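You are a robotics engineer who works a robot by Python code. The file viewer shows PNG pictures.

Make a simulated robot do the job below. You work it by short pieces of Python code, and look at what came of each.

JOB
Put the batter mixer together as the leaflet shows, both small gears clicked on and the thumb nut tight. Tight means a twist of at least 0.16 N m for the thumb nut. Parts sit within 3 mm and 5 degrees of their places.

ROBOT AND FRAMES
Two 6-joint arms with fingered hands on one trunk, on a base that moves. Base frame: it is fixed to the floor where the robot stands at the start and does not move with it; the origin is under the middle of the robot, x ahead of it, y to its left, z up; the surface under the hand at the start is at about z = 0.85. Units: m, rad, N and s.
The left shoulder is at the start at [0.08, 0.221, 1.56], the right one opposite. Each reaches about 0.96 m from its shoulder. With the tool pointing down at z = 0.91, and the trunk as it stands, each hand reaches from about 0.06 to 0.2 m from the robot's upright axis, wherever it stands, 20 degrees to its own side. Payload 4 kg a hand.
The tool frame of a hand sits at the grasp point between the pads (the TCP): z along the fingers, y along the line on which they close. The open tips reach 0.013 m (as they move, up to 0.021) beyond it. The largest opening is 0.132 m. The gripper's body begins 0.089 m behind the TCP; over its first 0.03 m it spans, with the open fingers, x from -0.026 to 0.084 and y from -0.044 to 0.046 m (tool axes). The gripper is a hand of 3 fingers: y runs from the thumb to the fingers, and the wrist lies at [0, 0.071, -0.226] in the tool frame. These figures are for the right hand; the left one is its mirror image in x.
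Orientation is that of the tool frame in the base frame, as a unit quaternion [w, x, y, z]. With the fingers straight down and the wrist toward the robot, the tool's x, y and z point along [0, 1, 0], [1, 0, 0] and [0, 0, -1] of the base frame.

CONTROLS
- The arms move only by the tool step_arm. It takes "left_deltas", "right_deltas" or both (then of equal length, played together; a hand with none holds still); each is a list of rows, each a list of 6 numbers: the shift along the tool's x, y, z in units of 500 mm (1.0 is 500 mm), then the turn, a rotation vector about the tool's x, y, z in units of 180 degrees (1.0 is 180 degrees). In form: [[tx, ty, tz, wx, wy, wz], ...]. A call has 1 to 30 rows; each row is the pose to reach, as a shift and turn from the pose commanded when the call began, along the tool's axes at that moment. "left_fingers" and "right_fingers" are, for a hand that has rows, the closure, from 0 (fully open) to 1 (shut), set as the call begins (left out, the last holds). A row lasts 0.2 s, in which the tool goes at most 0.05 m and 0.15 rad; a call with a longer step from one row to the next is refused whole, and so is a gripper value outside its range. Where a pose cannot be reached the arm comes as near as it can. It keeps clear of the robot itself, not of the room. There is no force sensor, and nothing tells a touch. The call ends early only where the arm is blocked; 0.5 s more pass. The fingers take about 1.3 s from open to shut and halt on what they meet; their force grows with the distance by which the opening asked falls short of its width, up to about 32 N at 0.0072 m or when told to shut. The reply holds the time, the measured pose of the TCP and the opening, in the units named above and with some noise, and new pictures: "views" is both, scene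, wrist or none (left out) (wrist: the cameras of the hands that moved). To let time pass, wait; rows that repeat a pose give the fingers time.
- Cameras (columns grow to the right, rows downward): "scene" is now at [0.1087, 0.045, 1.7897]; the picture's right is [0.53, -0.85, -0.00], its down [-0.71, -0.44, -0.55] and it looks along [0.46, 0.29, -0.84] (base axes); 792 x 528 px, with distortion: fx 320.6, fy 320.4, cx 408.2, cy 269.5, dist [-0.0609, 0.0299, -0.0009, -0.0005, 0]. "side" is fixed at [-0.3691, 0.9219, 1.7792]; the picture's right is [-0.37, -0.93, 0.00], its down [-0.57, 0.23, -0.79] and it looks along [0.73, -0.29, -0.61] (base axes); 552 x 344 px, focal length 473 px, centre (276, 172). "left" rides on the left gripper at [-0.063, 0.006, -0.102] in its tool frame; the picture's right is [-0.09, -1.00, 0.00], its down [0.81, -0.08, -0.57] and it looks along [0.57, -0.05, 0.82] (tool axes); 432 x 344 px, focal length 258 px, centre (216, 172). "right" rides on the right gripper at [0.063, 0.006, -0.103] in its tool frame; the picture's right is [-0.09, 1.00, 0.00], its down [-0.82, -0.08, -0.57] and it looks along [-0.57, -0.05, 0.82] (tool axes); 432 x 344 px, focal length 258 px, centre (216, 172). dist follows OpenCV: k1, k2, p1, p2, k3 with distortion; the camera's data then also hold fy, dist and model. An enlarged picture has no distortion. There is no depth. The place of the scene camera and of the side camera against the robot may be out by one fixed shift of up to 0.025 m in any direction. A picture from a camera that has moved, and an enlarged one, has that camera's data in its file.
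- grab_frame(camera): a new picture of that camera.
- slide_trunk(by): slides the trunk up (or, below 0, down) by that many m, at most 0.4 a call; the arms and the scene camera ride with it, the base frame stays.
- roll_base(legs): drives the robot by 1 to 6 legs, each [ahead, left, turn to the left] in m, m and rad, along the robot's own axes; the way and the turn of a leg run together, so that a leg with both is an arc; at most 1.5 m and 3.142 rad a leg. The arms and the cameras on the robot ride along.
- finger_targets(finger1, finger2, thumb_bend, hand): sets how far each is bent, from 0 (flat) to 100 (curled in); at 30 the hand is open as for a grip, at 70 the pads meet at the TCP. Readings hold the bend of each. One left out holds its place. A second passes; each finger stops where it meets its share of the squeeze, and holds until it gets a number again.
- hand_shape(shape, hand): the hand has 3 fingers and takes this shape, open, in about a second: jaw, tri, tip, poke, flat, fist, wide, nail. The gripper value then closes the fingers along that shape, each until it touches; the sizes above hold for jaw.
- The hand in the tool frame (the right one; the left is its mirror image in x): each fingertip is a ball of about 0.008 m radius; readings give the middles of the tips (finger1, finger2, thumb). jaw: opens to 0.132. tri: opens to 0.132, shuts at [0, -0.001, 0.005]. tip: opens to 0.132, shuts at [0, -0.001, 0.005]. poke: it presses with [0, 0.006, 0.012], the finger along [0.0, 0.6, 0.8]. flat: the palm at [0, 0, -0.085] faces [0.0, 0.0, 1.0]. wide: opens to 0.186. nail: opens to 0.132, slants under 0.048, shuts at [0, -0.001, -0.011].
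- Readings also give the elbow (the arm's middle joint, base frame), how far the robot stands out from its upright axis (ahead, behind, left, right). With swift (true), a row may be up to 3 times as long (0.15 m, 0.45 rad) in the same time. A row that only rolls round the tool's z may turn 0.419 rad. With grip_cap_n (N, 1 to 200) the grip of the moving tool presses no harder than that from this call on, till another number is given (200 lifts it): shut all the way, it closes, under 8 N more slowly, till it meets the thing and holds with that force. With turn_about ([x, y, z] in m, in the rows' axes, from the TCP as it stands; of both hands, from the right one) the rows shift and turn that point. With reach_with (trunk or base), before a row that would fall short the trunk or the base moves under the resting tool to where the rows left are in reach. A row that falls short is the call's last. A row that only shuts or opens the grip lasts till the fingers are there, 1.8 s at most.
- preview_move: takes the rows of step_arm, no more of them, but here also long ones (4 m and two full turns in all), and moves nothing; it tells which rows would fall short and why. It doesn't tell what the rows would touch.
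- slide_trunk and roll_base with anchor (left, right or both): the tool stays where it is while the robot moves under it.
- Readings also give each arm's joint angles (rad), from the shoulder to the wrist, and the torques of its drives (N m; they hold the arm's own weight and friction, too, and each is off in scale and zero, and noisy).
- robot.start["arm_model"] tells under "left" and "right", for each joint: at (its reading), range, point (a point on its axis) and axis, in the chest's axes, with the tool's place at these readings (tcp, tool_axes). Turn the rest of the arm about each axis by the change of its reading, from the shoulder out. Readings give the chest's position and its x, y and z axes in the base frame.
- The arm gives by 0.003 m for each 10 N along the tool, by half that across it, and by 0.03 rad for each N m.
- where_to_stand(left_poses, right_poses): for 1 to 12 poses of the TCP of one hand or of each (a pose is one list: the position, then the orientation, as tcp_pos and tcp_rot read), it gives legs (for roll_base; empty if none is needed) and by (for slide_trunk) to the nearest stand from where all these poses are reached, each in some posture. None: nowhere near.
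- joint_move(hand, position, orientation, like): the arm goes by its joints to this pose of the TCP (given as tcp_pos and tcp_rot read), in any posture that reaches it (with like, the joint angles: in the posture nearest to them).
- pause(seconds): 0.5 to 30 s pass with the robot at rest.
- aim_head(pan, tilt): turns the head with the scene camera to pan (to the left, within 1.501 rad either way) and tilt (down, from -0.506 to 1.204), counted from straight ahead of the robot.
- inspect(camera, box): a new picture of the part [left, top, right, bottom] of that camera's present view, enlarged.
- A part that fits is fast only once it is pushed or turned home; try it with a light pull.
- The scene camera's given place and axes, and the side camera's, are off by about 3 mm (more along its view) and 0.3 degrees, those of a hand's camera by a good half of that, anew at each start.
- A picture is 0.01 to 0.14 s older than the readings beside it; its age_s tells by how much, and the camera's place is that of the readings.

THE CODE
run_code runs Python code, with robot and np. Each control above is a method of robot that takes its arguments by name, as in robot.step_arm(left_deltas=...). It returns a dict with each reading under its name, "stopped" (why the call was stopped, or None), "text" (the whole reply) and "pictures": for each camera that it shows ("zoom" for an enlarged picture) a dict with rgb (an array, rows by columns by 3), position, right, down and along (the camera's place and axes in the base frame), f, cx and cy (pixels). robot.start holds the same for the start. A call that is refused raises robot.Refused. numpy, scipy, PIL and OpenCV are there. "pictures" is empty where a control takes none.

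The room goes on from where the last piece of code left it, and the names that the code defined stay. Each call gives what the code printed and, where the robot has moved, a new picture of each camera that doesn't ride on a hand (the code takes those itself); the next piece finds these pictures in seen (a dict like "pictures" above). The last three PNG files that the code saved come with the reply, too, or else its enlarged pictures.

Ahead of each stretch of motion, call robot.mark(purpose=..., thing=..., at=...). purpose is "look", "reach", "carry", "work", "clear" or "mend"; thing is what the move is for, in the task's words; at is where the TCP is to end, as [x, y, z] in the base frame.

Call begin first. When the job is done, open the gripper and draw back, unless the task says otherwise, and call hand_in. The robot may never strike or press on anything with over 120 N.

Request:
begin()

```text
The code runs in /workdir/runs/start0.
time_s: 0.0
left_tcp_pos: [0.7293, 0.2219, 1.0836]
left_tcp_rot: [0.176, 0.685, 0.685, 0.175]
left_finger_gap: 0.132
left_shape: jaw
left_bend: [30.0, 30.0, 30.0]
left_fingertips: [[-0.0118, 0.0733, 0.0053], [0.0121, 0.0738, 0.0044], [0.0, -0.0752, 0.0038]]
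left_joint angles: [0.0, 0.642, 0.0, 1.138, 0.0, -1.977, 0.0]
left_joint torques: [0.33, 16.54, -0.25, 6.82, -0.19, -0.2, -0.1]
left_elbow: [0.3354, 0.2199, 1.2832]
right_tcp_pos: [0.6763, -0.1078, 1.0794]
right_tcp_rot: [0.0, 0.706, 0.708, -0.003]
right_finger_gap: 0.1319
right_shape: jaw
right_bend: [30.0, 30.0, 30.0]
right_fingertips: [[0.0124, 0.0736, 0.005], [-0.0117, 0.0739, 0.0045], [0.0002, -0.0746, 0.0039]]
right_joint angles: [-0.168, 1.206, 0.0, 0.01, 0.113, -1.906, 0.168]
right_joint torques: [0.5, 26.64, -1.52, 5.26, 0.13, -0.54, -0.19]
right_elbow: [0.4383, -0.1598, 1.4603]
trunk travel left (down, up): [-0.813, 0.027]
robot x, y, heading: [0.0029, -0.0008, 0.001]
stands out: [0.807, 0.29, 0.293, 0.303]
chest position: [0.0068, 0.0012, 1.5601]
chest axes: [[1.0, 0.0, -0.004], [0.0, 1.0, -0.0004], [0.004, 0.0004, 1.0]]
head pan, tilt: [0.555, 0.988]
at 0 s; pictures: scene, side
```

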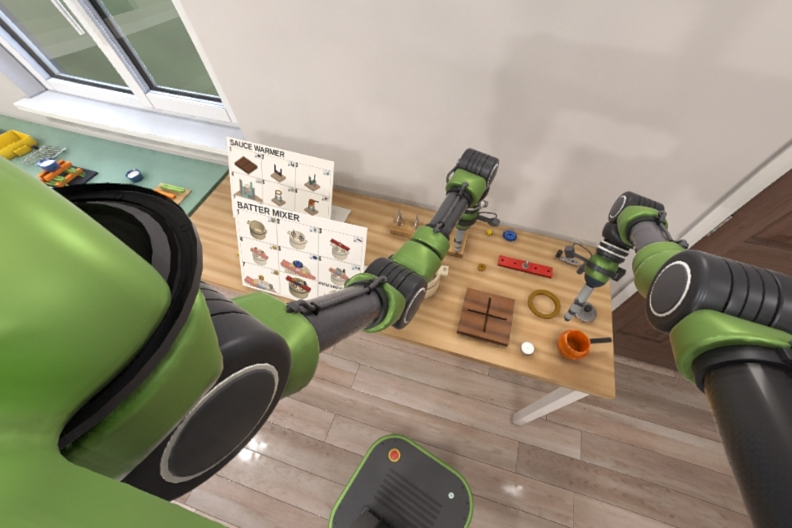

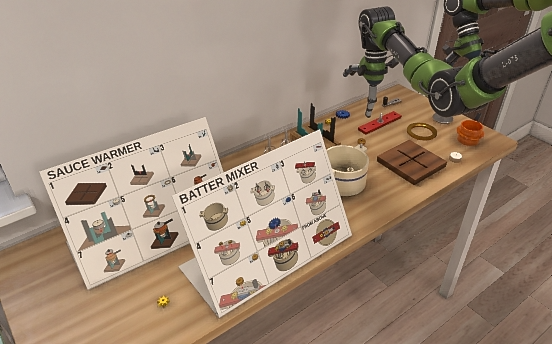

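```python
from PIL import Image
import json
def save(p,name):
    Image.fromarray(np.asarray(p['rgb']).astype('uint8')).save(name)
print(robot.start.keys())
print(robot.start['arm_model'])
r=robot.inspect(camera='side',box=[175,125,365,320]); save(r['pictures']['zoom'],'a.png'); print({k:v for k,v in r['pictures']['zoom'].items() if k!='rgb'}, r['pictures']['zoom']['rgb'].shape)
r=robot.inspect(camera='scene',box=[228,195,372,305]); save(r['pictures']['zoom'],'b.png')
r=robot.inspect(camera='scene',box=[380,190,630,370]); save(r['pictures']['zoom'],'c.png')
print(r['text'])
```

```text
dict_keys(['stopped', 'text', 'time_s', 'left_tcp_pos', 'left_tcp_rot', 'left_finger_gap', 'left_shape', 'left_bend', 'left_fingertips', 'left_joint angles', 'left_joint torques', 'left_elbow', 'right_tcp_pos', 'right_tcp_rot', 'right_finger_gap', 'right_shape', 'right_bend', 'right_fingertips', 'right_joint angles', 'right_joint torques', 'right_elbow', 'trunk travel left (down, up)', 'robot x, y, heading', 'stands out', 'chest position', 'chest axes', 'head pan, tilt', 'pictures', 'arm_model'])
{'left': {'at': [0.0, 0.6428, 0.0, 1.13865, 0.0, -1.97659, 0.0], 'range': [[-1.8675, 1.8675], [-1.15192, 2.16421], [0.0, 0.0], [0.03491, 2.56563], [-2.86234, 2.86234], [-2.00713, 2.00713], [-3.00197, 3.00197]], 'point': [[0.0734, 0.2202, 0.1041], [0.0738, 0.2203, 0.0005], [0.1416, 0.2203, -0.0893], [0.33, 0.2204, -0.2759], [0.445, 0.2204, -0.2897], [0.6723, 0.2204, -0.2401], [0.659, 0.2204, -0.3089]], 'axis': [[-0.004, -0.0004, 1.0], [0.0, -1.0, -0.0004], [0.0, 0.0, 0.0], [0.0, -1.0, -0.0004], [-0.9771, 0.0001, -0.2129], [0.0, -1.0, -0.0004], [0.1901, -0.0004, 0.9818]], 'slides': [False, False, False, False, False, False, False], 'tcp': [0.72, 0.2204, -0.4717], 'tool_axes': [[0.0, 1.0, 0.0004], [0.8743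, -0.0002, 0.4854], [0.4854, 0.0004, -0.8743]]}, 'right': {'at': [-0.16825, 1.20567, 0.0, 0.01065, 0.1138, -1.90642, 0.1672], 'range': [[-1.8675, 1.8675], [-1.15192, 2.16421], [0.0, 0.0], [0.03491, 2.56563], [-2.86234, 2.86234], [-2.00713, 2.00713], [-3.00197, 3.00197]], 'point': [[0.0734, -0.2214, 0.104], [0.0738, -0.2214, 0.0004], [0.1775, -0.2038, -0.0394], [0.4328, -0.1604, -0.0967], [0.5213, -0.1454, -0.1699], [0.7367, -0.1088, -0.2497], [0.6918, -0.1088, -0.3035]], 'axis': [[0.004, 0.0004, -1.0], [0.1675, -0.9859, 0.0003], [0.0, 0.0, 0.0], [0.1675, -0.9859, 0.0003], [0.926, 0.1572, -0.3433], [0.128, -0.9861, -0.1063], [-0.6404, -0.0003, -0.768]], 'slides': [False, False, False, False, False, False, False], 'tcp': [0.6667, -0.1089, -0.4756], 'tool_axes': [[-0.0002, 1.0, -0.0003], [1.0, 0.0002, 0.0031], [0.0031, -0.0003, -1.0]]}}
{'position': array([-0.3691,  0.9219,  1.7792]), 'right': array([-0.3718, -0.9283,  0.    ]), 'down': array([-0.5704,  0.2284, -0.7889]), 'along': array([ 0.7324, -0.2933, -0.6145]), 'f': 833.7, 'cx': 286.6, 'cy': 82.9, 'age_s': 0.068} (344, 552, 3)
2.83 times; it has an f, cx and cy of its own
at 0 s; pictures: a.png, b.png, c.png
```

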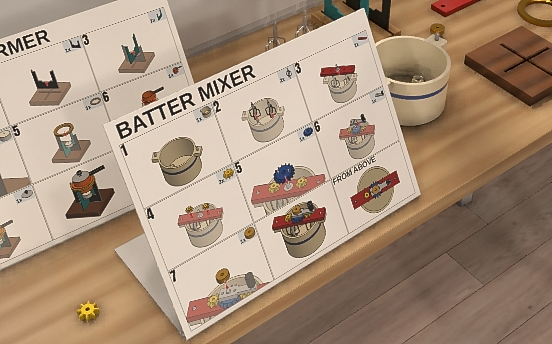

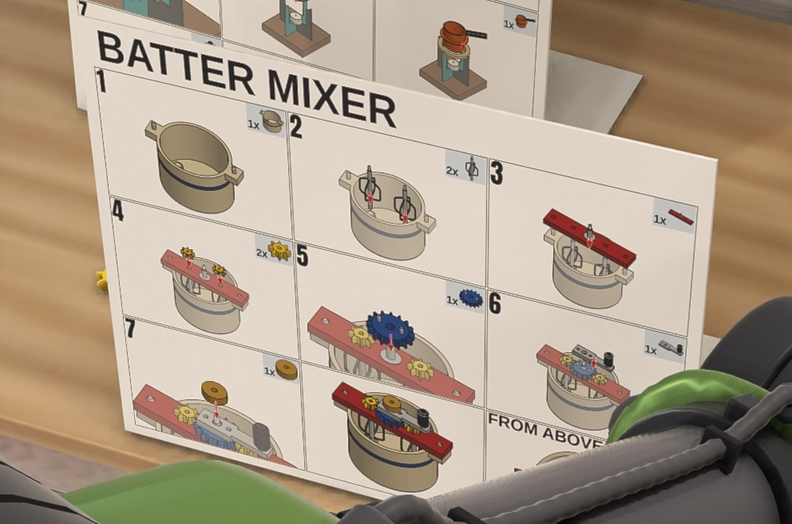

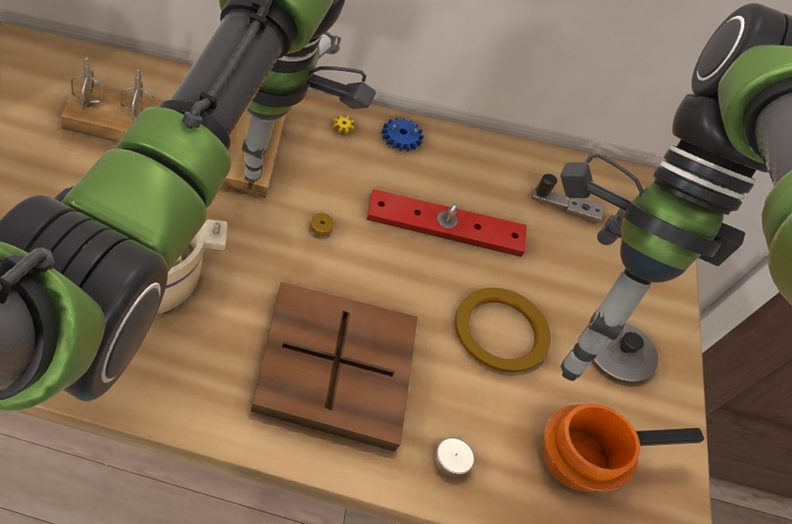

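```python
def zoom(cam,box,name=None):
    r=robot.inspect(camera=cam,box=[float(b) for b in box]); p=r['pictures']['zoom']
    if name: save(p,name)
    return p
zoom('scene',[232,203,322,263],'a.png')
zoom('scene',[285,215,375,275],'b.png')
zoom('scene',[238,245,328,305],'c.png')
```

```text
at 0 s; pictures: a.png, b.png, c.png
```

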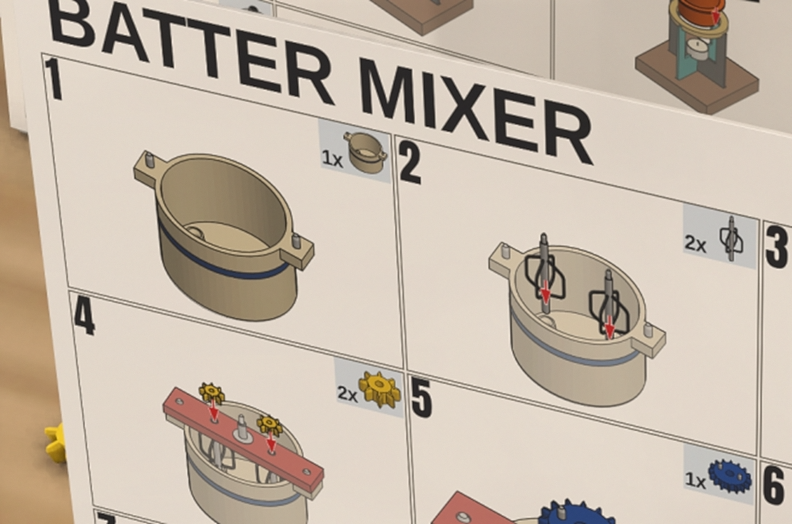

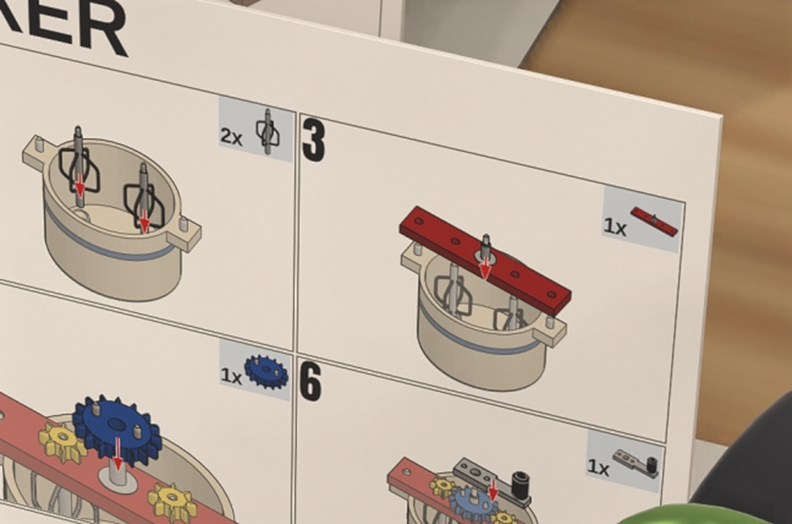

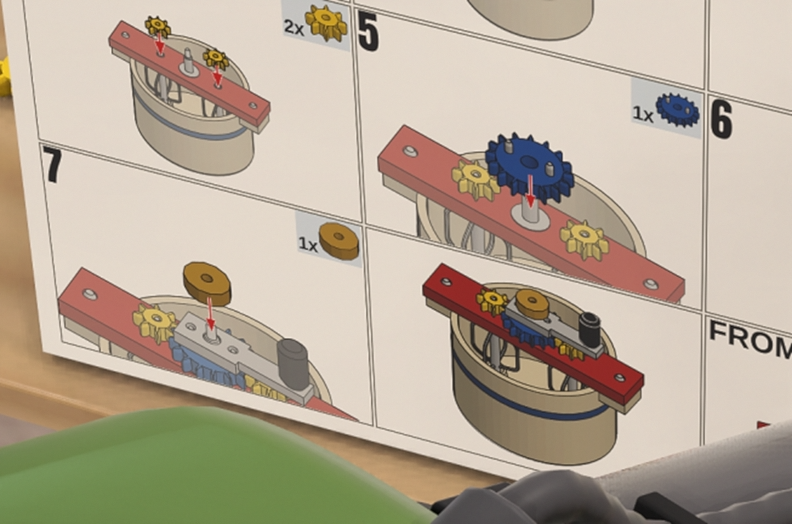

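```python
zoom('side',[272,205,364,262],'a.png')
L=robot.grab_frame(camera='left')['pictures']['left']; save(L,'b.png')
R=robot.grab_frame(camera='right')['pictures']['right']; save(R,'c.png')
for p in (L,R): print({k:v for k,v in p.items() if k!='rgb'})
```

```text
{'position': array([0.6844, 0.1571, 1.1747]), 'right': array([-0.8743, -0.0937, -0.4762]), 'down': array([-0.3423,  0.8147,  0.4681]), 'along': array([ 0.3441,  0.5723, -0.7444]), 'f': 257.8, 'cx': 216.0, 'cy': 172.0, 'age_s': 0.023}
{'position': array([ 0.6826, -0.0442,  1.1813]), 'right': array([ 0.9958, -0.0918, -0.0033]), 'down': array([-0.0732, -0.8138,  0.5765]), 'along': array([-0.0556, -0.5739, -0.8171]), 'f': 257.8, 'cx': 216.0, 'cy': 172.0, 'age_s': 0.049}
at 0 s; pictures: a.png, b.png, c.png
```

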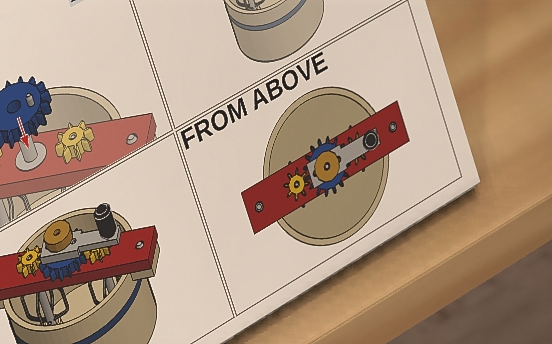

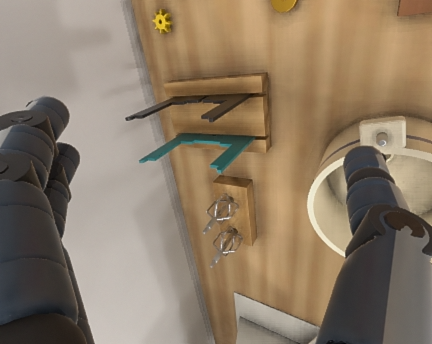

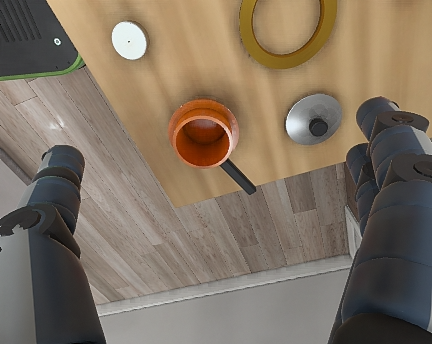

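```python
zoom('side',[250,90,410,200],'a.png')
zoom('side',[300,130,392,200],'b.png')
zoom('side',[100,250,240,344],'c.png')
```

```text
at 0 s; pictures: a.png, b.png, c.png
```

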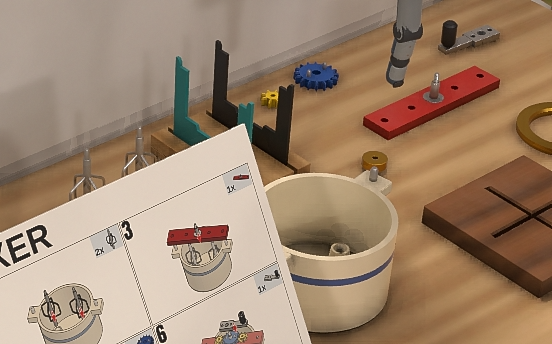

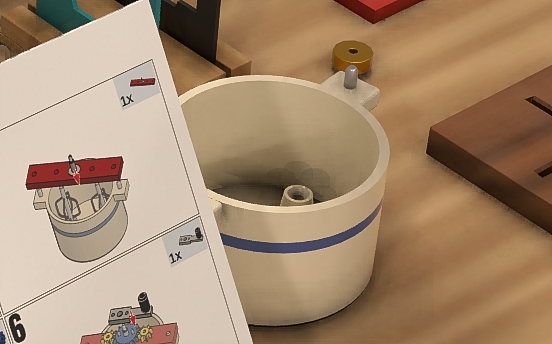

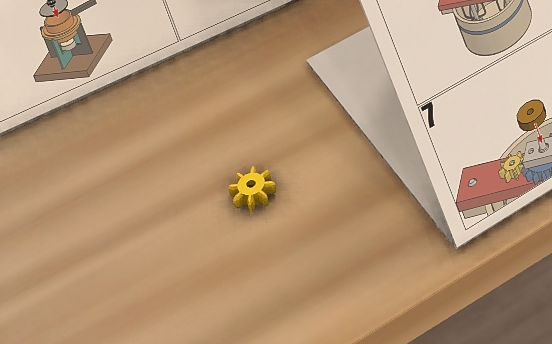

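```python
import cv2
from scipy.spatial.transform import Rotation as Rot
np.set_printoptions(precision=4,suppress=True,linewidth=160)
def ray(p,u,v):
    if 'dist' in p and p['dist'] is not None and np.any(np.array(p['dist'])!=0):
        K=np.array([[p['f'],0,p['cx']],[0,p.get('fy',p['f']),p['cy']],[0,0,1]])
        x,y=cv2.undistortPoints(np.array([[[u,v]]],float),K,np.array(p['dist'],float))[0,0]
    else:
        x=(u-p['cx'])/p['f']; y=(v-p['cy'])/p.get('fy',p['f'])
    d=np.array(p['along'])+x*np.array(p['right'])+y*np.array(p['down'])
    return np.array(p['position'],float),d/np.linalg.norm(d)
def onz(p,u,v,z):
    o,d=ray(p,u,v); return o+d*(z-o[2])/d[2]
def proj(p,X):
    X=np.asarray(X,float); q=X-np.array(p['position'])
    z=q@np.array(p['along']); x=q@np.array(p['right'])/z; y=q@np.array(p['down'])/z
    if 'dist' in p and p['dist'] is not None:
        k1,k2,p1,p2,k3=p['dist']; r2=x*x+y*y; s=1+k1*r2+k2*r2*r2+k3*r2**3
        x,y=x*s+2*p1*x*y+p2*(r2+2*x*x), y*s+p1*(r2+2*y*y)+2*p2*x*y
    return np.stack([p['cx']+p['f']*x,p['cy']+p.get('fy',p['f'])*y],-1)
def tri(*obs):
    A=np.zeros((3,3));b=np.zeros(3);rs=[]
    for p,u,v in obs:
        o,d=ray(p,u,v);M=np.eye(3)-np.outer(d,d);A+=M;b+=M@o;rs.append((o,M))
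    X=np.linalg.solve(A,b)
    return X,[round(float(np.linalg.norm(M@(X-o))),4) for o,M in rs]
print({k:v for k,v in robot.start['pictures']['scene'].items() if k!='rgb'})
S1=zoom('scene',[465,215,555,275],'a.png')
S2=zoom('scene',[385,195,475,255],'b.png')
S3=zoom('scene',[520,232,610,292],'c.png')
```

```text
{'position': array([0.1087, 0.045 , 1.7897]), 'right': array([ 0.527 , -0.8499, -0.0018]), 'down': array([-0.7119, -0.4403, -0.5472]), 'along': array([ 0.4642,  0.2896, -0.837 ]), 'f': 320.6, 'cx': 408.2, 'cy': 269.5, 'fy': 320.4, 'dist': array([-0.0609,  0.0299, -0.0009, -0.0005,  0.    ]), 'model': 'radial', 'age_s': 0.017}
at 0 s; pictures: a.png, b.png, c.png
```

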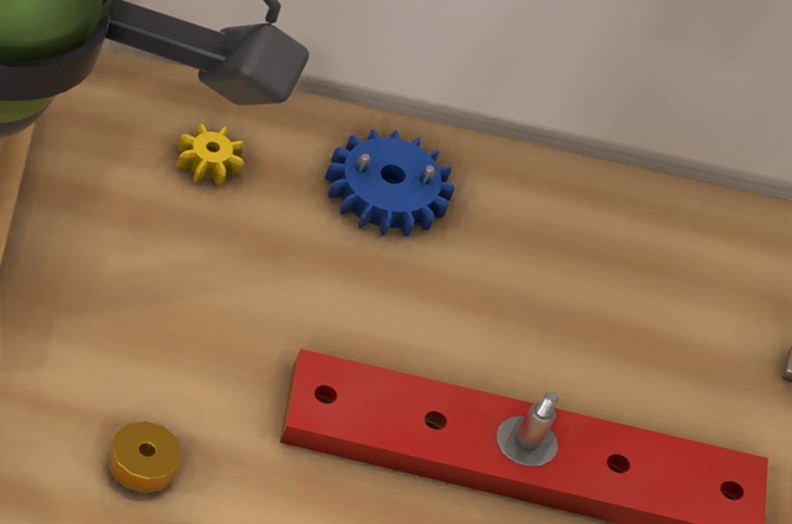

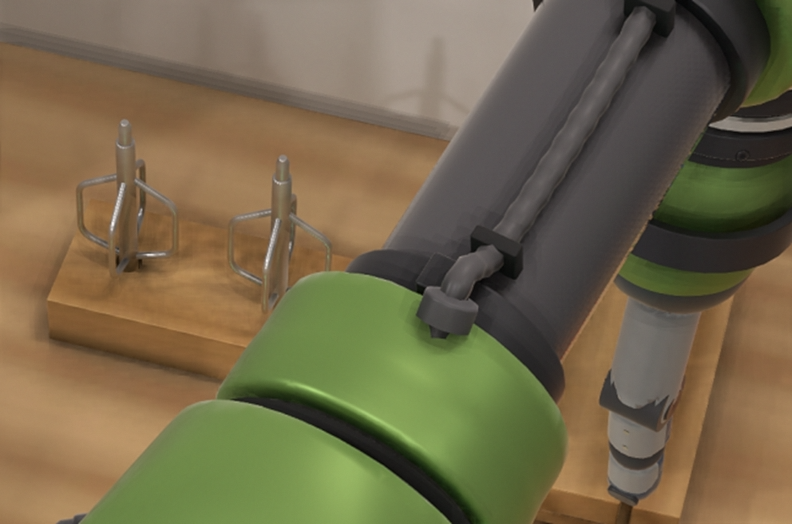

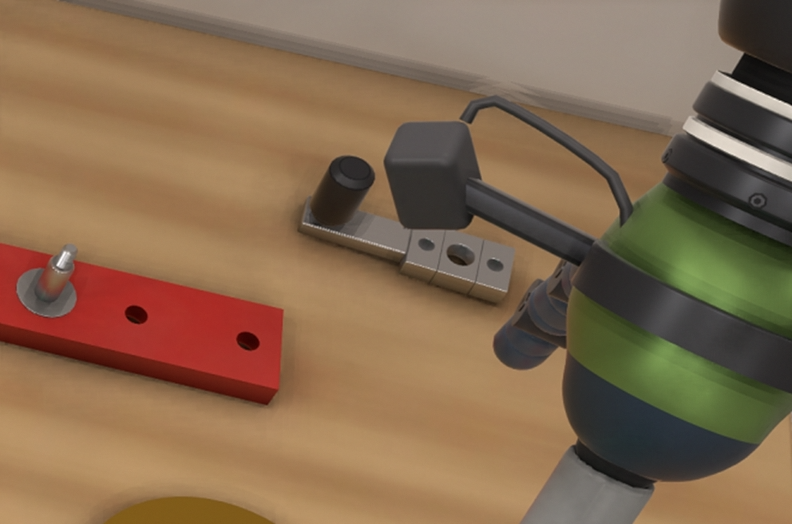

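```python
D1=zoom('side',[322,90,414,148],'a.png')
D2=zoom('side',[250,100,342,158],'b.png')
D3=zoom('side',[305,138,397,196],'c.png')
```

```text
at 0 s; pictures: a.png, b.png, c.png
```

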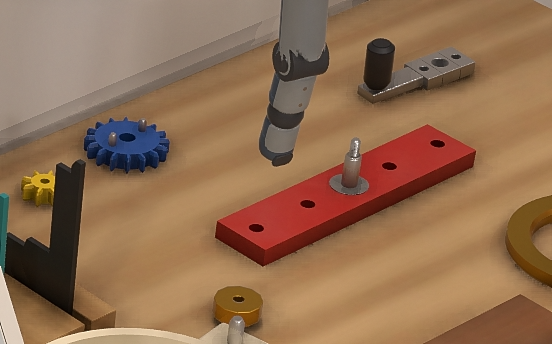

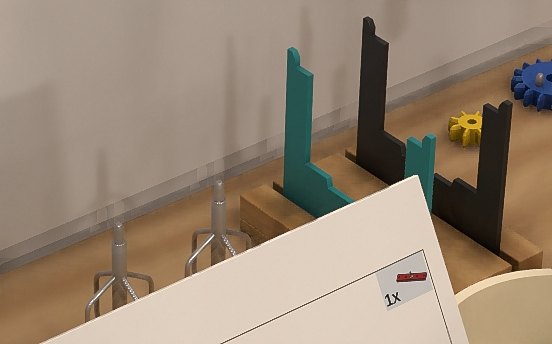

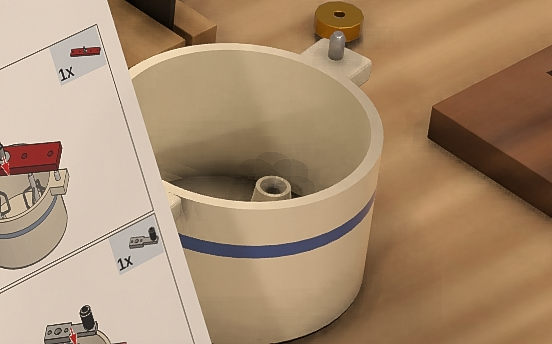

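```python
F={
'gearA':[(S1,213,147),(D1,44.5,181)],
'blue':[(S1,393,174),(D1,128,137)],
'bluepin1':[(S1,365,157),(D1,112,135)],
'bluepin2':[(S1,430,169),(D1,143,121)],
'nut':[(S1,147,449),(D1,238.5,299)],
'h1':[(S1,325.5,394),(D1,256,228)],
'h2':[(S1,436,420),(D1,307.5,204)],
'h3':[(S1,618.5,463.5),(D1,389,166)],
'h4':[(S1,732,490),(D1,437.5,144)],
'post':[(S1,551,397),(D1,355.5,140)],
'washer':[(S1,527,441),(D1,349,185)],
'knob':[(S3,351,171),(D1,380.5,45)],
'ch1':[(S3,427,244),(D1,423.5,68.5)],
'ch0':[(S3,460.5,255),(D1,440,62.5)],
'ch2':[(S3,495,265),(D1,456,56.5)],
'b1':[(S2,125,123),(D2,119.5,225)],
'b2':[(S2,283,158),(D2,220,183)],
}
for k,o in F.items():
    print(k,*tri(*o))
L1=zoom('left',[280,95,432,275],'a.png')
L2=zoom('left',[180,170,290,280],'b.png')
L3=zoom('left',[120,0,320,160],'c.png')
```

```text
gearA [0.9244 0.1953 0.8693] [0.0016, 0.0016]
blue [0.9505 0.1235 0.8701] [0.0016, 0.0016]
bluepin1 [0.9478 0.1368 0.8759] [0.0017, 0.0017]
bluepin2 [0.9559 0.1106 0.8759] [0.0015, 0.0015]
nut [0.7626 0.1532 0.8735] [0.0013, 0.0013]
h1 [0.8273 0.1034 0.8711] [0.0017, 0.0017]
h2 [0.8391 0.0606 0.8709] [0.0018, 0.0018]
h3 [ 0.8577 -0.0088  0.871 ] [0.0022, 0.0022]
h4 [ 0.8692 -0.0513  0.8709] [0.0021, 0.0021]
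post [0.8483 0.0261 0.9026] [0.0022, 0.0022]
washer [0.8484 0.0259 0.871 ] [0.0018, 0.0018]
knob [ 0.9517 -0.058   0.8964] [0.0028, 0.0028]
ch1 [ 0.9583 -0.0995  0.8673] [0.0026, 0.0026]
ch0 [ 0.9592 -0.1127  0.8684] [0.0027, 0.0027]
ch2 [ 0.9609 -0.126   0.8691] [0.0028, 0.0028]
b1 [0.7622 0.4901 0.9689] [0.0, 0.0]
b2 [0.7794 0.4262 0.9689] [0.0001, 0.0001]
at 0 s; pictures: a.png, b.png, c.png
```

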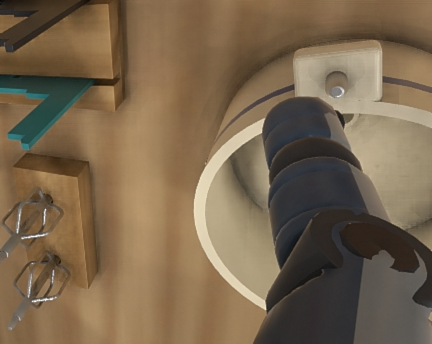

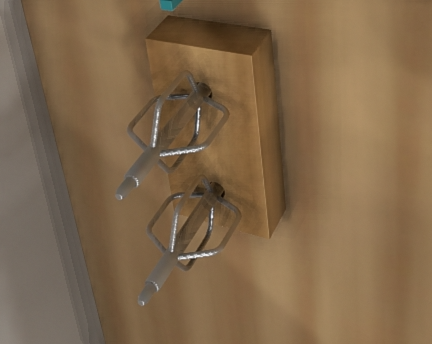

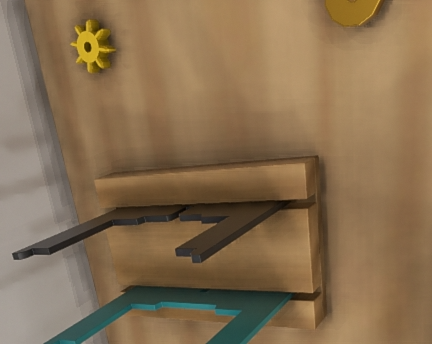

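```python
R1=zoom('right',[90,0,360,200],'a.png')
S4=zoom('scene',[515,280,625,370],'b.png')
D4=zoom('side',[400,105,492,170],'c.png')
for k,(p,u,v) in {'gearA':(L3,88,47),'b2':(L2,119,196),'b1':(L2,142,302)}.items():
    X,_=tri(*F[k]); o,d=ray(p,u,v); e=(X-o)-d*((X-o)@d); print(k,X,'miss',e,'dir',d)
print(tri((L1,338,91),(D3,338,35)))
```

```text
gearA [0.9244 0.1953 0.8693] miss [-0.0026 -0.0009 -0.0022] dir [ 0.6217  0.1002 -0.7768]
b2 [0.7794 0.4262 0.9689] miss [-0.009   0.0064  0.0035] dir [ 0.2959  0.7472 -0.5951]
b1 [0.7622 0.4901 0.9689] miss [-0.01    0.0062  0.0054] dir [ 0.22    0.8193 -0.5295]
(array([0.6463, 0.2365, 0.9573]), [0.0035, 0.0035])
at 0 s; pictures: a.png, b.png, c.png
```

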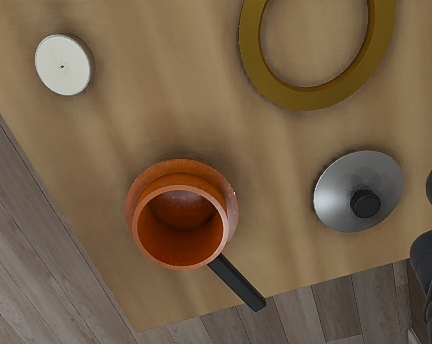

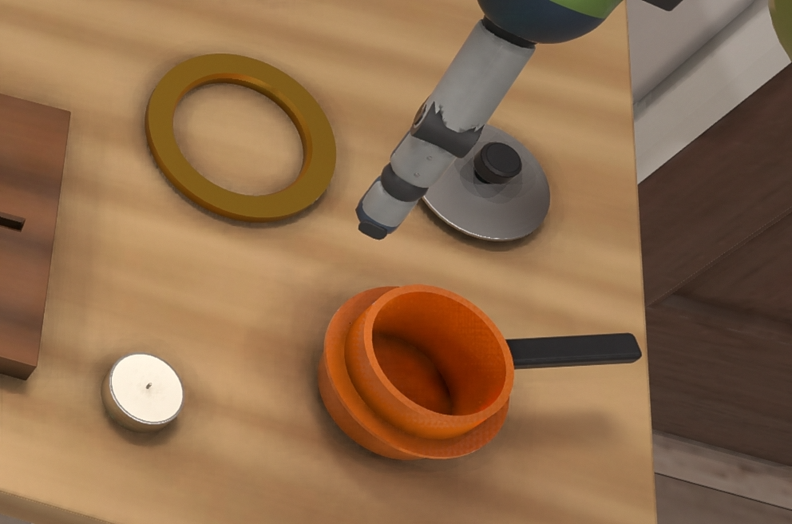

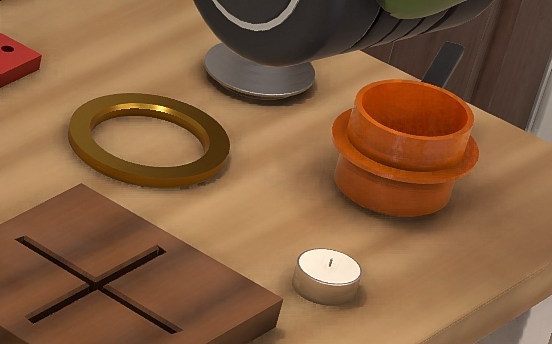

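```python
from scipy.optimize import least_squares
F['gearA'].append((L3,88,47)); F['b2'].append((L2,119,196)); F['b1'].append((L2,142,302))
F['pinR']=[(L1,338,91),(D3,338,35)]
F['wick']=[(R1,62,67),(S4,149,386),(D4,330.5,264)]
F['handle']=[(R1,260,305),(S4,638,346),(D4,454,44)]
F['lidknob']=[(R1,366,205),(S4,498,159)]
F['ring']=[(S4,241,133),(D4,149,134)]
def which(p):
    pos=np.array(p['position'])
    if pos[0]<-0.2: return 'side'
    if pos[2]>1.5: return 'scene'
    return 'left' if pos[1]>0.1 else 'right'
def adj(p,dt,dr):
    q=dict(p); Rm=Rot.from_rotvec(dr).as_matrix()
    q['position']=np.array(p['position'])+dt
    for k in('right','down','along'): q[k]=Rm@np.array(p[k])
    return q
names=list(F); cams=['scene','side','left','right']
def res(x):
    sh=x[:3]; r=[sh/0.015]
    c={}
    for i,n in enumerate(cams):
        dt=x[3+6*i:6+6*i]; dr=x[6+6*i:9+6*i]; s=1 if i<2 else .55
        r+= [dt/(0.003*s), dr/(0.004*s)]
        c[n]=(dt+(sh if i<2 else 0),dr)
    for j,n in enumerate(names):
        X=x[27+3*j:30+3*j]
        for p,u,v in F[n]:
            q=adj(p,*c[which(p)]); r.append((proj(q,X)-[u,v])/(2.0 if n in('handle','ring') else 1.0))
    return np.concatenate(r)
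x0=np.concatenate([np.zeros(27)]+[tri(*F[n])[0] for n in names])
s=least_squares(res,x0); x=s.x
print('shift',x[:3]); print(x[3:27].reshape(4,6)); print(s.cost)
cov=np.linalg.inv(s.jac.T@s.jac)
for j,n in enumerate(names): print(n,x[27+3*j:30+3*j],np.sqrt(np.diag(cov))[27+3*j:30+3*j])
```

```text
shift [ 0.0125  0.0054 -0.0109]
[[ 0.0002  0.0002 -0.0015 -0.0033 -0.0023  0.0023]
 [ 0.0003 -0.      0.001   0.0022 -0.0006 -0.0034]
 [-0.0004  0.001   0.0001  0.0007  0.0005 -0.0001]
 [ 0.0002 -0.0011 -0.     -0.0008  0.0001  0.0006]]
6.527148964509556
gearA [0.9358 0.1988 0.8598] [0.0025 0.0015 0.0031]
blue [0.9617 0.1272 0.8608] [0.0028 0.0015 0.0032]
bluepin1 [0.9589 0.1404 0.8666] [0.0027 0.0015 0.0032]
bluepin2 [0.9671 0.1144 0.8667] [0.0028 0.0015 0.0032]
nut [0.7752 0.1565 0.8628] [0.0017 0.0015 0.0028]
h1 [0.8395 0.1068 0.8608] [0.002  0.0014 0.003 ]
h2 [0.8513 0.0642 0.8606] [0.0021 0.0014 0.0031]
h3 [ 0.8699 -0.0053  0.8607] [0.0023 0.0016 0.0033]
h4 [ 0.8815 -0.0477  0.8607] [0.0024 0.0018 0.0035]
post [0.8601 0.0297 0.8925] [0.0021 0.0015 0.003 ]
washer [0.8607 0.0294 0.8608] [0.0022 0.0015 0.0032]
knob [ 0.9628 -0.0541  0.8869] [0.003  0.0019 0.0035]
ch1 [ 0.9698 -0.0957  0.8576] [0.0032 0.0022 0.0038]
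ch0 [ 0.9707 -0.1089  0.8587] [0.0033 0.0023 0.0039]
ch2 [ 0.9725 -0.1222  0.8594] [0.0033 0.0023 0.0039]
b1 [0.774  0.4932 0.9587] [0.0017 0.0026 0.0021]
b2 [0.7913 0.4295 0.9589] [0.0017 0.0024 0.0022]
pinR [0.6472 0.2427 0.9522] [0.0015 0.0016 0.0023]
wick [ 0.5816 -0.0833  0.8661] [0.0016 0.0016 0.003 ]
handle [ 0.7125 -0.2789  0.9049] [0.0021 0.0031 0.004 ]
lidknob [ 0.7976 -0.1983  0.8832] [0.0029 0.0029 0.0054]
ring [ 0.7555 -0.0768  0.8581] [0.0026 0.0021 0.004 ]
at 0 s; pictures: none, as the robot has not moved
```

```python
CAL={'scene':(x[:3]+x[3:6],x[6:9]),'side':(x[:3]+x[9:12],x[12:15])}
def fix(p,n=None):
    n=n or which(p); return adj(p,*CAL[n])
SC=fix(robot.start['pictures']['scene']); SD=fix(robot.start['pictures']['side'])
print('leaflet TR',tri((SC,367,227),(SD,319,130)))
print('leaflet TL',tri((SC,233,197),(SD,171,196)))
print('leaflet BL',tri((SC,241,284),(SD,219,317)))
print('leaflet BR',onz(SD,352,237,0.85),'foot back',onz(SD,179,264,0.85))
print('leaflet2 TR',tri((SC,334,161),(SD,207,118)))
print('leaflet2 TL',tri((SC,226,137),(SD,40,168)))
print('leaflet2 BL',onz(SD,87,289,0.85))
print('gearB',onz(SD,163.3,300,0.86))
print('table corners',onz(SC,613,398,0.85),onz(SC,612,252,0.85),'front edge',onz(SC,380,338,0.85),onz(SD,200,340,.85),'back edge',onz(SC,340,191,.85),onz(SD,403,85,.85), onz(SD,0,252,.85))
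d2=fix(D2); l3=L3
print('black tall',tri((d2,368,18),(L3,17,255)),'black short',tri((d2,506,102),(L3,197,260)))
print('teal tall',onz(d2,292,48,0.98),'teal short',onz(d2,428,136,0.95))
d3=fix(D3)
pts=[(140,69),(180,50),(240,42),(300,51),(360,82),(383,135),(360,175),(300,203),(240,209),(190,200)]
for z in (0.932,0.935,0.938,0.942):
    P=np.array([onz(d3,u,v,z) for u,v in pts])
    s=least_squares(lambda c:np.hypot(P[:,0]-c[0],P[:,1]-c[1])-c[2],[.62,.32,.06]); print(z,s.x,s.cost)
print('socket',[onz(d3,272.5,185,z) for z in (0.865,0.87,0.875,0.88)])
zoom('scene',[330,400,490,528],'a.png')
zoom('left',[330,100,432,180],'b.png')
zoom('side',[140,282,186,316],'c.png')
```

```text
leaflet TR (array([0.5472, 0.4459, 1.113 ]), [0.0013, 0.0013])
leaflet TL (array([0.4316, 0.8508, 1.1148]), [0.001, 0.001])
leaflet BL (array([0.2828, 0.8095, 0.8619]), [0.0008, 0.0008])
leaflet BR [0.3974 0.4043 0.85  ] foot back [0.4794 0.8566 0.85  ]
leaflet2 TR (array([0.7118, 0.6958, 1.1154]), [0.0033, 0.0033])
leaflet2 TL (array([0.6204, 1.1024, 1.1226]), [0.0045, 0.0045])
leaflet2 BL [0.4855 1.0792 0.85  ]
gearB [0.3764 0.9157 0.86  ]
table corners [ 0.5757 -0.3451  0.85  ] [ 1.0985 -0.2245  0.85  ] front edge [0.3802 0.3105 0.85  ] [0.2497 0.8627 0.85  ] back edge [0.8171 0.8143 0.85  ] [ 1.0825 -0.2192  0.85  ] [0.6954 1.2795 0.85  ]
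black tall (array([0.9027, 0.29  , 0.9687]), [0.0006, 0.0006]) black short (array([0.7911, 0.2598, 0.9691]), [0.0004, 0.0004])
teal tall [0.8719 0.352  0.98  ] teal short [0.8036 0.3    0.95  ]
0.932 [0.6221 0.3085 0.0701] 1.6791382112494873e-05
0.935 [0.6186 0.3107 0.0699] 1.6671277140636964e-05
0.938 [0.6151 0.3129 0.0696] 1.6551603253781517e-05
0.942 [0.6105 0.3159 0.0693] 1.639270864798112e-05
socket [array([0.6454, 0.2727, 0.865 ]), array([0.6399, 0.2763, 0.87  ]), array([0.6343, 0.2799, 0.875 ]), array([0.6288, 0.2835, 0.88  ])]
at 0 s; pictures: a.png, b.png, c.png
```

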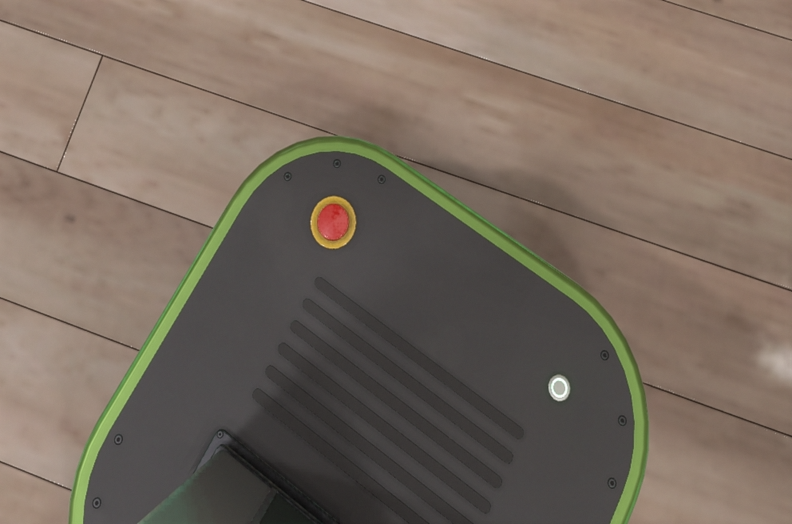

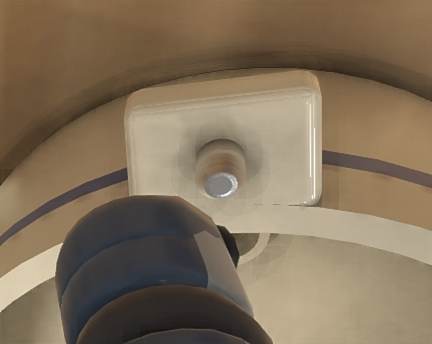

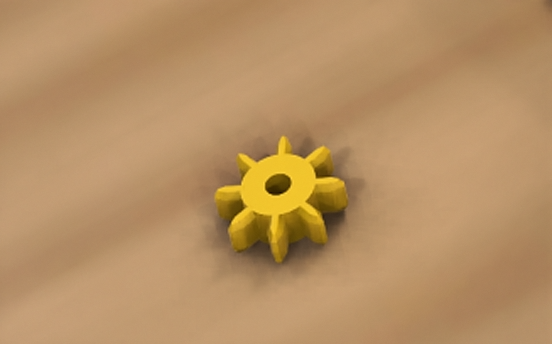

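```python
zoom('right',[320,80,432,210],'a.png')
zoom('right',[10,130,120,240],'b.png')
zoom('side',[335,40,415,125],'c.png')
rs=[robot.grab_frame(camera='right') for i in range(12)]
print(rs[0].keys())
print(rs[0]['text'])
print(np.std([r['pictures']['right']['position'] for r in rs],0), np.std([r['pictures']['right']['along'] for r in rs],0))
```

```text
dict_keys(['stopped', 'text', 'taken', 'pictures'])
taken
[0. 0. 0.] [0. 0. 0.]
at 0 s; pictures: a.png, b.png, c.png
```

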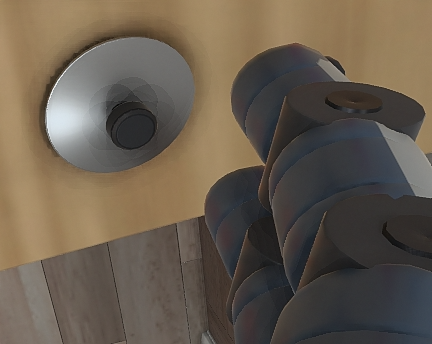

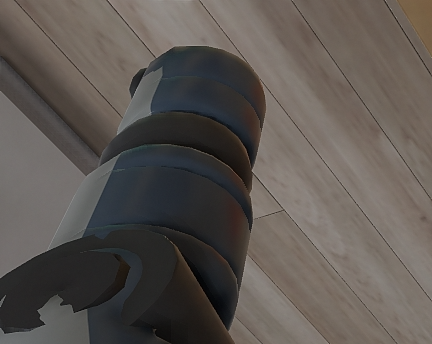

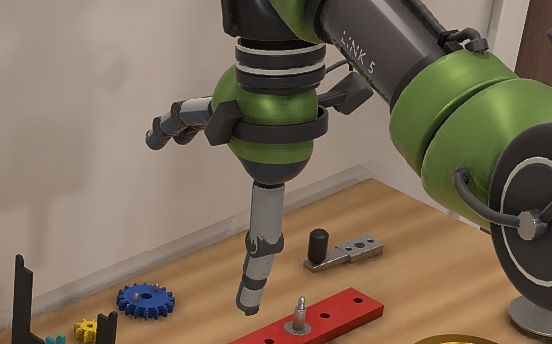

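```python
AM=robot.start['arm_model']
TH=np.radians(15.1)
U=np.array([np.cos(TH),np.sin(TH),0]);V=np.array([-np.sin(TH),np.cos(TH),0]);Z=np.array([0,0,1.])
def W(u,v,z): return u*U+v*V+z*Z
def T(p): p=np.asarray(p); return np.array([p@U,p@V,p[2]])
def q2R(q): return Rot.from_quat([q[1],q[2],q[3],q[0]]).as_matrix()
def R2q(R): q=Rot.from_matrix(R).as_quat(); return [float(q[3]),float(q[0]),float(q[1]),float(q[2])]
def Rdown(yaw_deg):
    # yaw: direction of tool y, measured from the table normal U (deg, + to the left)
    a=TH+np.radians(yaw_deg); y=np.array([np.cos(a),np.sin(a),0]); z=-Z
    return np.stack([np.cross(y,z),y,z],1)
def fk(h,q):
    m=AM[h]; R=np.eye(3); t=np.zeros(3); pts=[]; axs=[]
    for i in range(7):
        a=np.array(m['axis'][i]); p=np.array(m['point'][i])
        pts.append(R@p+t); axs.append(R@a)
        if np.linalg.norm(a)<.5: continue
        Ri=Rot.from_rotvec(a/np.linalg.norm(a)*(q[i]-m['at'][i])).as_matrix()
        t=t+R@(p-Ri@p); R=R@Ri
    return R@np.array(m['tcp'])+t, R@np.array(m['tool_axes']).T, np.array(pts), np.array(axs)
IDX=[0,1,3,4,5,6]
def ik(h,p,R,q0):
    q=np.array(q0,float).copy(); rg=np.array(AM[h]['range'])
    for it in range(80):
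        pp,RR,pts,axs=fk(h,q)
        e=np.concatenate([p-pp,0.3*Rot.from_matrix(R@RR.T).as_rotvec()])
        if np.linalg.norm(e)<1e-5: break
        J=np.array([np.concatenate([np.cross(axs[i],pp-pts[i]),0.3*axs[i]]) for i in IDX]).T
        dq=np.linalg.solve(J.T@J+1e-4*np.eye(6),J.T@e); dq*=min(1,0.3/np.abs(dq).max())
        q[IDX]+=dq; q=np.clip(q,rg[:,0],rg[:,1])
    return q,np.linalg.norm(e)
def chest(u,v,z,head=0):
    Rc=Rot.from_euler('z',TH+np.radians(head)).as_matrix(); return W(u,v,z),Rc
def solve(h,ch,p,R,q0=None):
    c,Rc=ch; best=None
    if q0 is None:
        yaw=np.arctan2((Rc.T@R)[1,1],(Rc.T@R)[0,1])
        q0=[0,0.5,0,1.0,0,-1.4,-yaw]
    q,e=ik(h,Rc.T@(p-c),Rc.T@R,q0)
    pts=fk(h,q)[2]
    return q,e,T(Rc@pts[3]+c),T(Rc@pts[5]+c)
for h in('left','right'):
    st=robot.start; c=np.array(st['chest position']);Rc=np.array(st['chest axes']).T
    p,R,_,_=fk(h,st[h+'_joint angles']); print(Rc@p+c,st[h+'_tcp_pos'])
ch=chest(0.2,0.0,1.38)
for yaw in range(-180,181,30):
    q,e,el,wr=solve('left',ch,W(0.675,0.142,0.96),Rdown(yaw)); q2,e2,el2,wr2=solve('right',ch,W(0.675,0.142,0.96),Rdown(yaw))
    print(yaw,np.round(q,2),round(e,3),np.round(el,2),'|',np.round(q2,2),round(e2,3),np.round(el2,2))
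```

```text
[0.7243 0.2214 1.0846] [0.7293, 0.2219, 1.0836]
[ 0.6717 -0.1083  1.0819] [0.6763, -0.1078, 1.0794]
-180 [-0.23  0.03  0.    2.2  -0.15 -1.55  3.  ] 0.101 [0.32 0.21 1.01] | [-0.83  0.46  0.    1.64 -0.49 -1.58  3.  ] 0.259 [ 0.41 -0.07  1.06]
-150 [-0.31  0.14  0.    2.11 -0.5  -1.72  3.  ] 0.239 [0.36 0.19 1.01] | [-0.77  0.35  0.    1.77 -0.16 -1.44  3.  ] 0.11 [ 0.39 -0.11  1.04]
-120 [-0.31  0.28  0.    1.95 -0.74 -1.94  3.  ] 0.349 [0.41 0.18 1.03] | [-0.69  0.34  0.    1.77  0.23 -1.45  2.84] 0.0 [ 0.4  -0.12  1.04]
-90 [-0.27  0.47  0.    1.66 -1.   -2.01  3.  ] 0.456 [0.47 0.17 1.06] | [-0.63  0.4   0.    1.69  0.55 -1.62  2.36] 0.0 [ 0.42 -0.12  1.05]
-60 [-0.37  0.35  0.    1.86 -0.9  -2.01 -1.38] 0.22 [0.43 0.16 1.04] | [-0.61  0.48  0.    1.55  0.74 -1.87  1.94] 0.0 [ 0.45 -0.1   1.07]
-30 [-0.39  0.43  0.    1.92 -0.78 -2.01 -0.89] 0.38 [0.45 0.15 1.06] | [-0.62  0.58  0.    1.39  0.77 -2.01  1.52] 0.053 [ 0.47 -0.08  1.09]
0 [ 0.01  0.45  0.    2.    0.74 -2.01  0.73] 0.432 [0.47 0.22 1.06] | [-0.64  0.67  0.    1.27  0.63 -2.01  1.03] 0.16 [ 0.49 -0.06  1.11]
30 [-0.02  0.37  0.    1.85  0.89 -2.01  1.27] 0.257 [0.45 0.22 1.05] | [-0.69  0.72  0.    1.28  0.25 -2.01  0.36] 0.26 [ 0.49 -0.04  1.13]
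60 [-0.02  0.27  0.    1.91  0.9  -2.01  1.66] 0.122 [0.41 0.22 1.03] | [-0.8   0.72  0.    1.27 -0.34 -2.01 -0.5 ] 0.245 [ 0.47 -0.02  1.12]
90 [-0.09  0.31  0.    1.91  0.78 -2.   -3.  ] 0.375 [0.43 0.21 1.04] | [-0.84  0.66  0.    1.29 -0.67 -2.01 -1.13] 0.141 [ 0.45 -0.03  1.11]
120 [-0.07  0.17  0.    2.08  0.58 -1.77 -3.  ] 0.269 [0.38 0.21 1.02] | [-0.86  0.56  0.    1.42 -0.77 -2.01 -1.6 ] 0.034 [ 0.43 -0.05  1.08]
150 [-0.13  0.05  0.    2.19  0.25 -1.58 -3.  ] 0.14 [0.33 0.21 1.01] | [-0.87  0.46  0.    1.58 -0.71 -1.82 -2.02] 0.0 [ 0.41 -0.07  1.06]
180 [-0.23  0.02  0.    2.21 -0.15 -1.54 -2.96] 0.0 [0.32 0.21 1.01] | [-0.83  0.38  0.    1.71 -0.49 -1.58 -2.44] 0.0 [ 0.39 -0.09  1.05]
at 0 s; pictures: none, as the robot has not moved
```

```python
WR=np.array([0,0.071,-0.226])
KIN={}
for h in('left','right'):
    p,R,pts,axs=fk(h,[0]*7)
    KIN[h]=dict(p=p,R=R,pts=pts,axs=axs,wr=R.T@(pts[5]-p))
    print(h,KIN[h]['wr'],'\n',pts,'\n',axs)
def aik(h,p,R):
    K=KIN[h]; w=p+R@K['wr']; pts=K['pts']; axs=K['axs']; sh=pts[1]; rg=np.array(AM[h]['range'])
    d=w-sh; yaw=np.arctan2(d[1],d[0]); q0=yaw*np.sign(axs[0][2])
    a=pts[3]-pts[1]; b=pts[5]-pts[3]; la=np.hypot(a[0],a[2]); lb=np.hypot(b[0],b[2])
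    aa=np.arctan2(a[2],a[0]); ab=np.arctan2(b[2],b[0]); r=np.hypot(d[0],d[1]); D=np.hypot(r,d[2])
    c=(D*D-la*la-lb*lb)/(2*la*lb)
    if abs(c)>1: return []
    g=np.arccos(c); q3=g-(ab-aa); q1=np.arctan2(d[2],r)-np.arctan2(lb*np.sin(g),la+lb*np.cos(g))-aa
    rv=lambda i,t:Rot.from_rotvec(axs[i]/np.linalg.norm(axs[i])*t).as_matrix()
    R3=rv(0,q0)@rv(1,q1)@rv(3,q3); Rw=R3.T@R@K['R'].T
    a4=axs[4]/np.linalg.norm(axs[4]); a5=axs[5]/np.linalg.norm(axs[5]); a6=axs[6]/np.linalg.norm(axs[6])
    s=np.sign(a4@a6); t=Rw@(a6*s); out=[]
    for sg in(-1,1):
        q5=sg*np.arccos(np.clip(t@a4,-1,1)); m=rv(5,q5)@(a6*s)
        q4=np.arctan2(a4@np.cross(m,t),m@t-(m@a4)*(t@a4))
        R6=rv(5,q5).T@rv(4,q4).T@Rw; q6=Rot.from_matrix(R6).as_rotvec()@a6
        q=np.array([q0,q1,0,q3,q4,q5,q6]); mg=np.min(np.minimum(q-rg[:,0],rg[:,1]-q)[IDX])
        out.append((mg,q))
    return out
def best(h,ch,p,R):
    c,Rc=ch; o=aik(h,Rc.T@(p-c),Rc.T@R)
    if not o: return -9,None
    return o[0]
def yawmap(h,ch,p):
    return ''.join('#' if m>0.12 else '+' if m>0 else '.' if m>-5 else ' ' for m in [best(h,ch,p,Rdown(y))[0] for y in range(0,360,10)])
q=best('left',chest(0.2,0,1.38),W(0.675,0.142,0.96),Rdown(150))[1]; print(q,T(chest(0.2,0,1.38)[1]@fk('left',q)[0]+W(0.2,0,1.38)))
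print(' '*22+'0        90       180      270')
for u0 in (0.1,0.2,0.28):
  for zc in (1.3,1.4,1.5,1.58):
    ch=chest(u0,0.05,zc)
    print(f'{u0:4} {zc:4} bowl      L',yawmap('left',ch,W(0.675,0.142,0.96)),'| R',yawmap('right',ch,W(0.675,0.142,0.96)),'| beat L',yawmap('left',ch,W(0.876,0.27,0.95)),'| blue R',yawmap('right',ch,W(0.96,-0.128,0.855)))
```

```text
left [ 0.0001  0.0707 -0.2256] 
 [[ 0.0734  0.2202  0.1041]
 [ 0.0738  0.2203  0.0005]
 [ 0.0742  0.2203 -0.112 ]
 [ 0.1132  0.2204 -0.3743]
 [ 0.0756  0.2205 -0.4839]
 [ 0.0766  0.2206 -0.7165]
 [ 0.0769  0.2206 -0.7866]] 
 [[-0.004  -0.0004  1.    ]
 [ 0.     -1.     -0.0004]
 [ 0.      0.      0.    ]
 [-0.     -1.     -0.0004]
 [-0.0039 -0.0004  1.    ]
 [ 0.     -1.     -0.0004]
 [-0.0039 -0.0004  1.    ]]
right [ 0.      0.0707 -0.2257] 
 [[ 0.0734 -0.2214  0.104 ]
 [ 0.0738 -0.2214  0.0004]
 [ 0.0742 -0.2214 -0.1121]
 [ 0.1131 -0.2212 -0.3744]
 [ 0.0756 -0.2212 -0.484 ]
 [ 0.0766 -0.2211 -0.7166]
 [ 0.0769 -0.221  -0.7867]] 
 [[ 0.004   0.0004 -1.    ]
 [ 0.     -1.     -0.0004]
 [ 0.      0.      0.    ]
 [ 0.     -1.     -0.0004]
 [ 0.004   0.0004 -1.    ]
 [ 0.0001 -1.     -0.0004]
 [ 0.004   0.0004 -1.    ]]
[-0.1259  0.0246  0.      2.1992  0.2523 -1.5691  2.8304] [0.675  0.1421 0.96  ]
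                      0        90       180      270
 0.1  1.3 bowl      L ..........+####+..+####+............ | R .............+######+..######+...... | beat L          ########+.+########         | blue R                                     
 0.1  1.4 bowl      L ........+#######..+######+.......... | R ...........+########+.+########+.... | beat L            ######+.+######           | blue R                                     
 0.1  1.5 bowl      L ......+#########..#########++....... | R        ##############.+############# | beat L                ###.###               | blue R                                     
 0.1 1.58 bowl      L ++++############+.############++++++ | R             #########.+########      | beat L                                      | blue R                                     
 0.2  1.3 bowl      L ...........++##+..+##++............. | R ...............++###+..+####++...... | beat L .........++######+.+######++........ | blue R           ########..#######         
 0.2  1.4 bowl      L ........++#####+..######+........... | R .............+#######+.+######+..... | beat L .......++########+.+########++...... | blue R               ####.+####            
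 0.2  1.5 bowl      L ......++########.+########+......... | R ...........+#########+.+########++.. | beat L       ###########+.+###########      | blue R                                     
 0.2 1.58 bowl      L ....++##########.+##########+....... | R ++....++++###########+.############+ | beat L           ########.########          | blue R                                     
0.28  1.3 bowl      L ...........++++..++++............... | R .................++##+..+##++....... | beat L ...........+#####+.+#####+.......... | blue R ........+#########..#########+......
0.28  1.4 bowl      L .........+#####+.+#####+............ | R ..............++#####+..######+..... | beat L .........+#######+.+#######+........ | blue R        ###########..###########     
0.28  1.5 bowl      L ......++#######+.########+.......... | R ............++########..########+... | beat L .......+#########+.+#########+...... | blue R             ######.+######          
0.28 1.58 bowl      L .....+#########+.##########+........ | R ..........++##########.+##########++ | beat L ##################.################# | blue R
at 0 s; pictures: none, as the robot has not moved
```

```python
print('leg foot',T(onz(SC,517,422,0)),T(onz(SD,447,296,0)),T(tri((SC,517,422),(SD,447,296))[0]))
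for z in (0.2,0.28,0.35):
    print(z,[np.round(onz(SC,u,v,z)[:2],3) for u,v in [(395,434),(380,442),(412,440),(463,477),(472,498),(335,500)]])
print('corners',T(onz(SC,613,398,0.85)),T(onz(SC,612,252,0.85)))
zoom('scene',[490,340,650,446],'a.png')
zoom('scene',[540,190,660,270],'b.png')
zoom('side',[380,60,552,310],'c.png')
```

```text
leg foot [ 0.5107 -0.4552  0.    ] [ 0.5066 -0.444   0.    ] [ 0.5145 -0.4609 -0.021 ]
0.2 [array([0.224, 0.18 ]), array([0.162, 0.218]), array([0.244, 0.103]), array([ 0.236, -0.154]), array([ 0.189, -0.219]), array([-0.112,  0.252])]
0.28 [array([0.219, 0.173]), array([0.16 , 0.209]), array([0.237, 0.1  ]), array([ 0.23 , -0.143]), array([ 0.186, -0.205]), array([-0.1  ,  0.242])]
0.35 [array([0.214, 0.167]), array([0.158, 0.202]), array([0.232, 0.098]), array([ 0.225, -0.134]), array([ 0.183, -0.193]), array([-0.09 ,  0.233])]
corners [ 0.4659 -0.4832  0.85  ] [ 1.0021 -0.5029  0.85  ]
at 0 s; pictures: a.png, b.png, c.png
```

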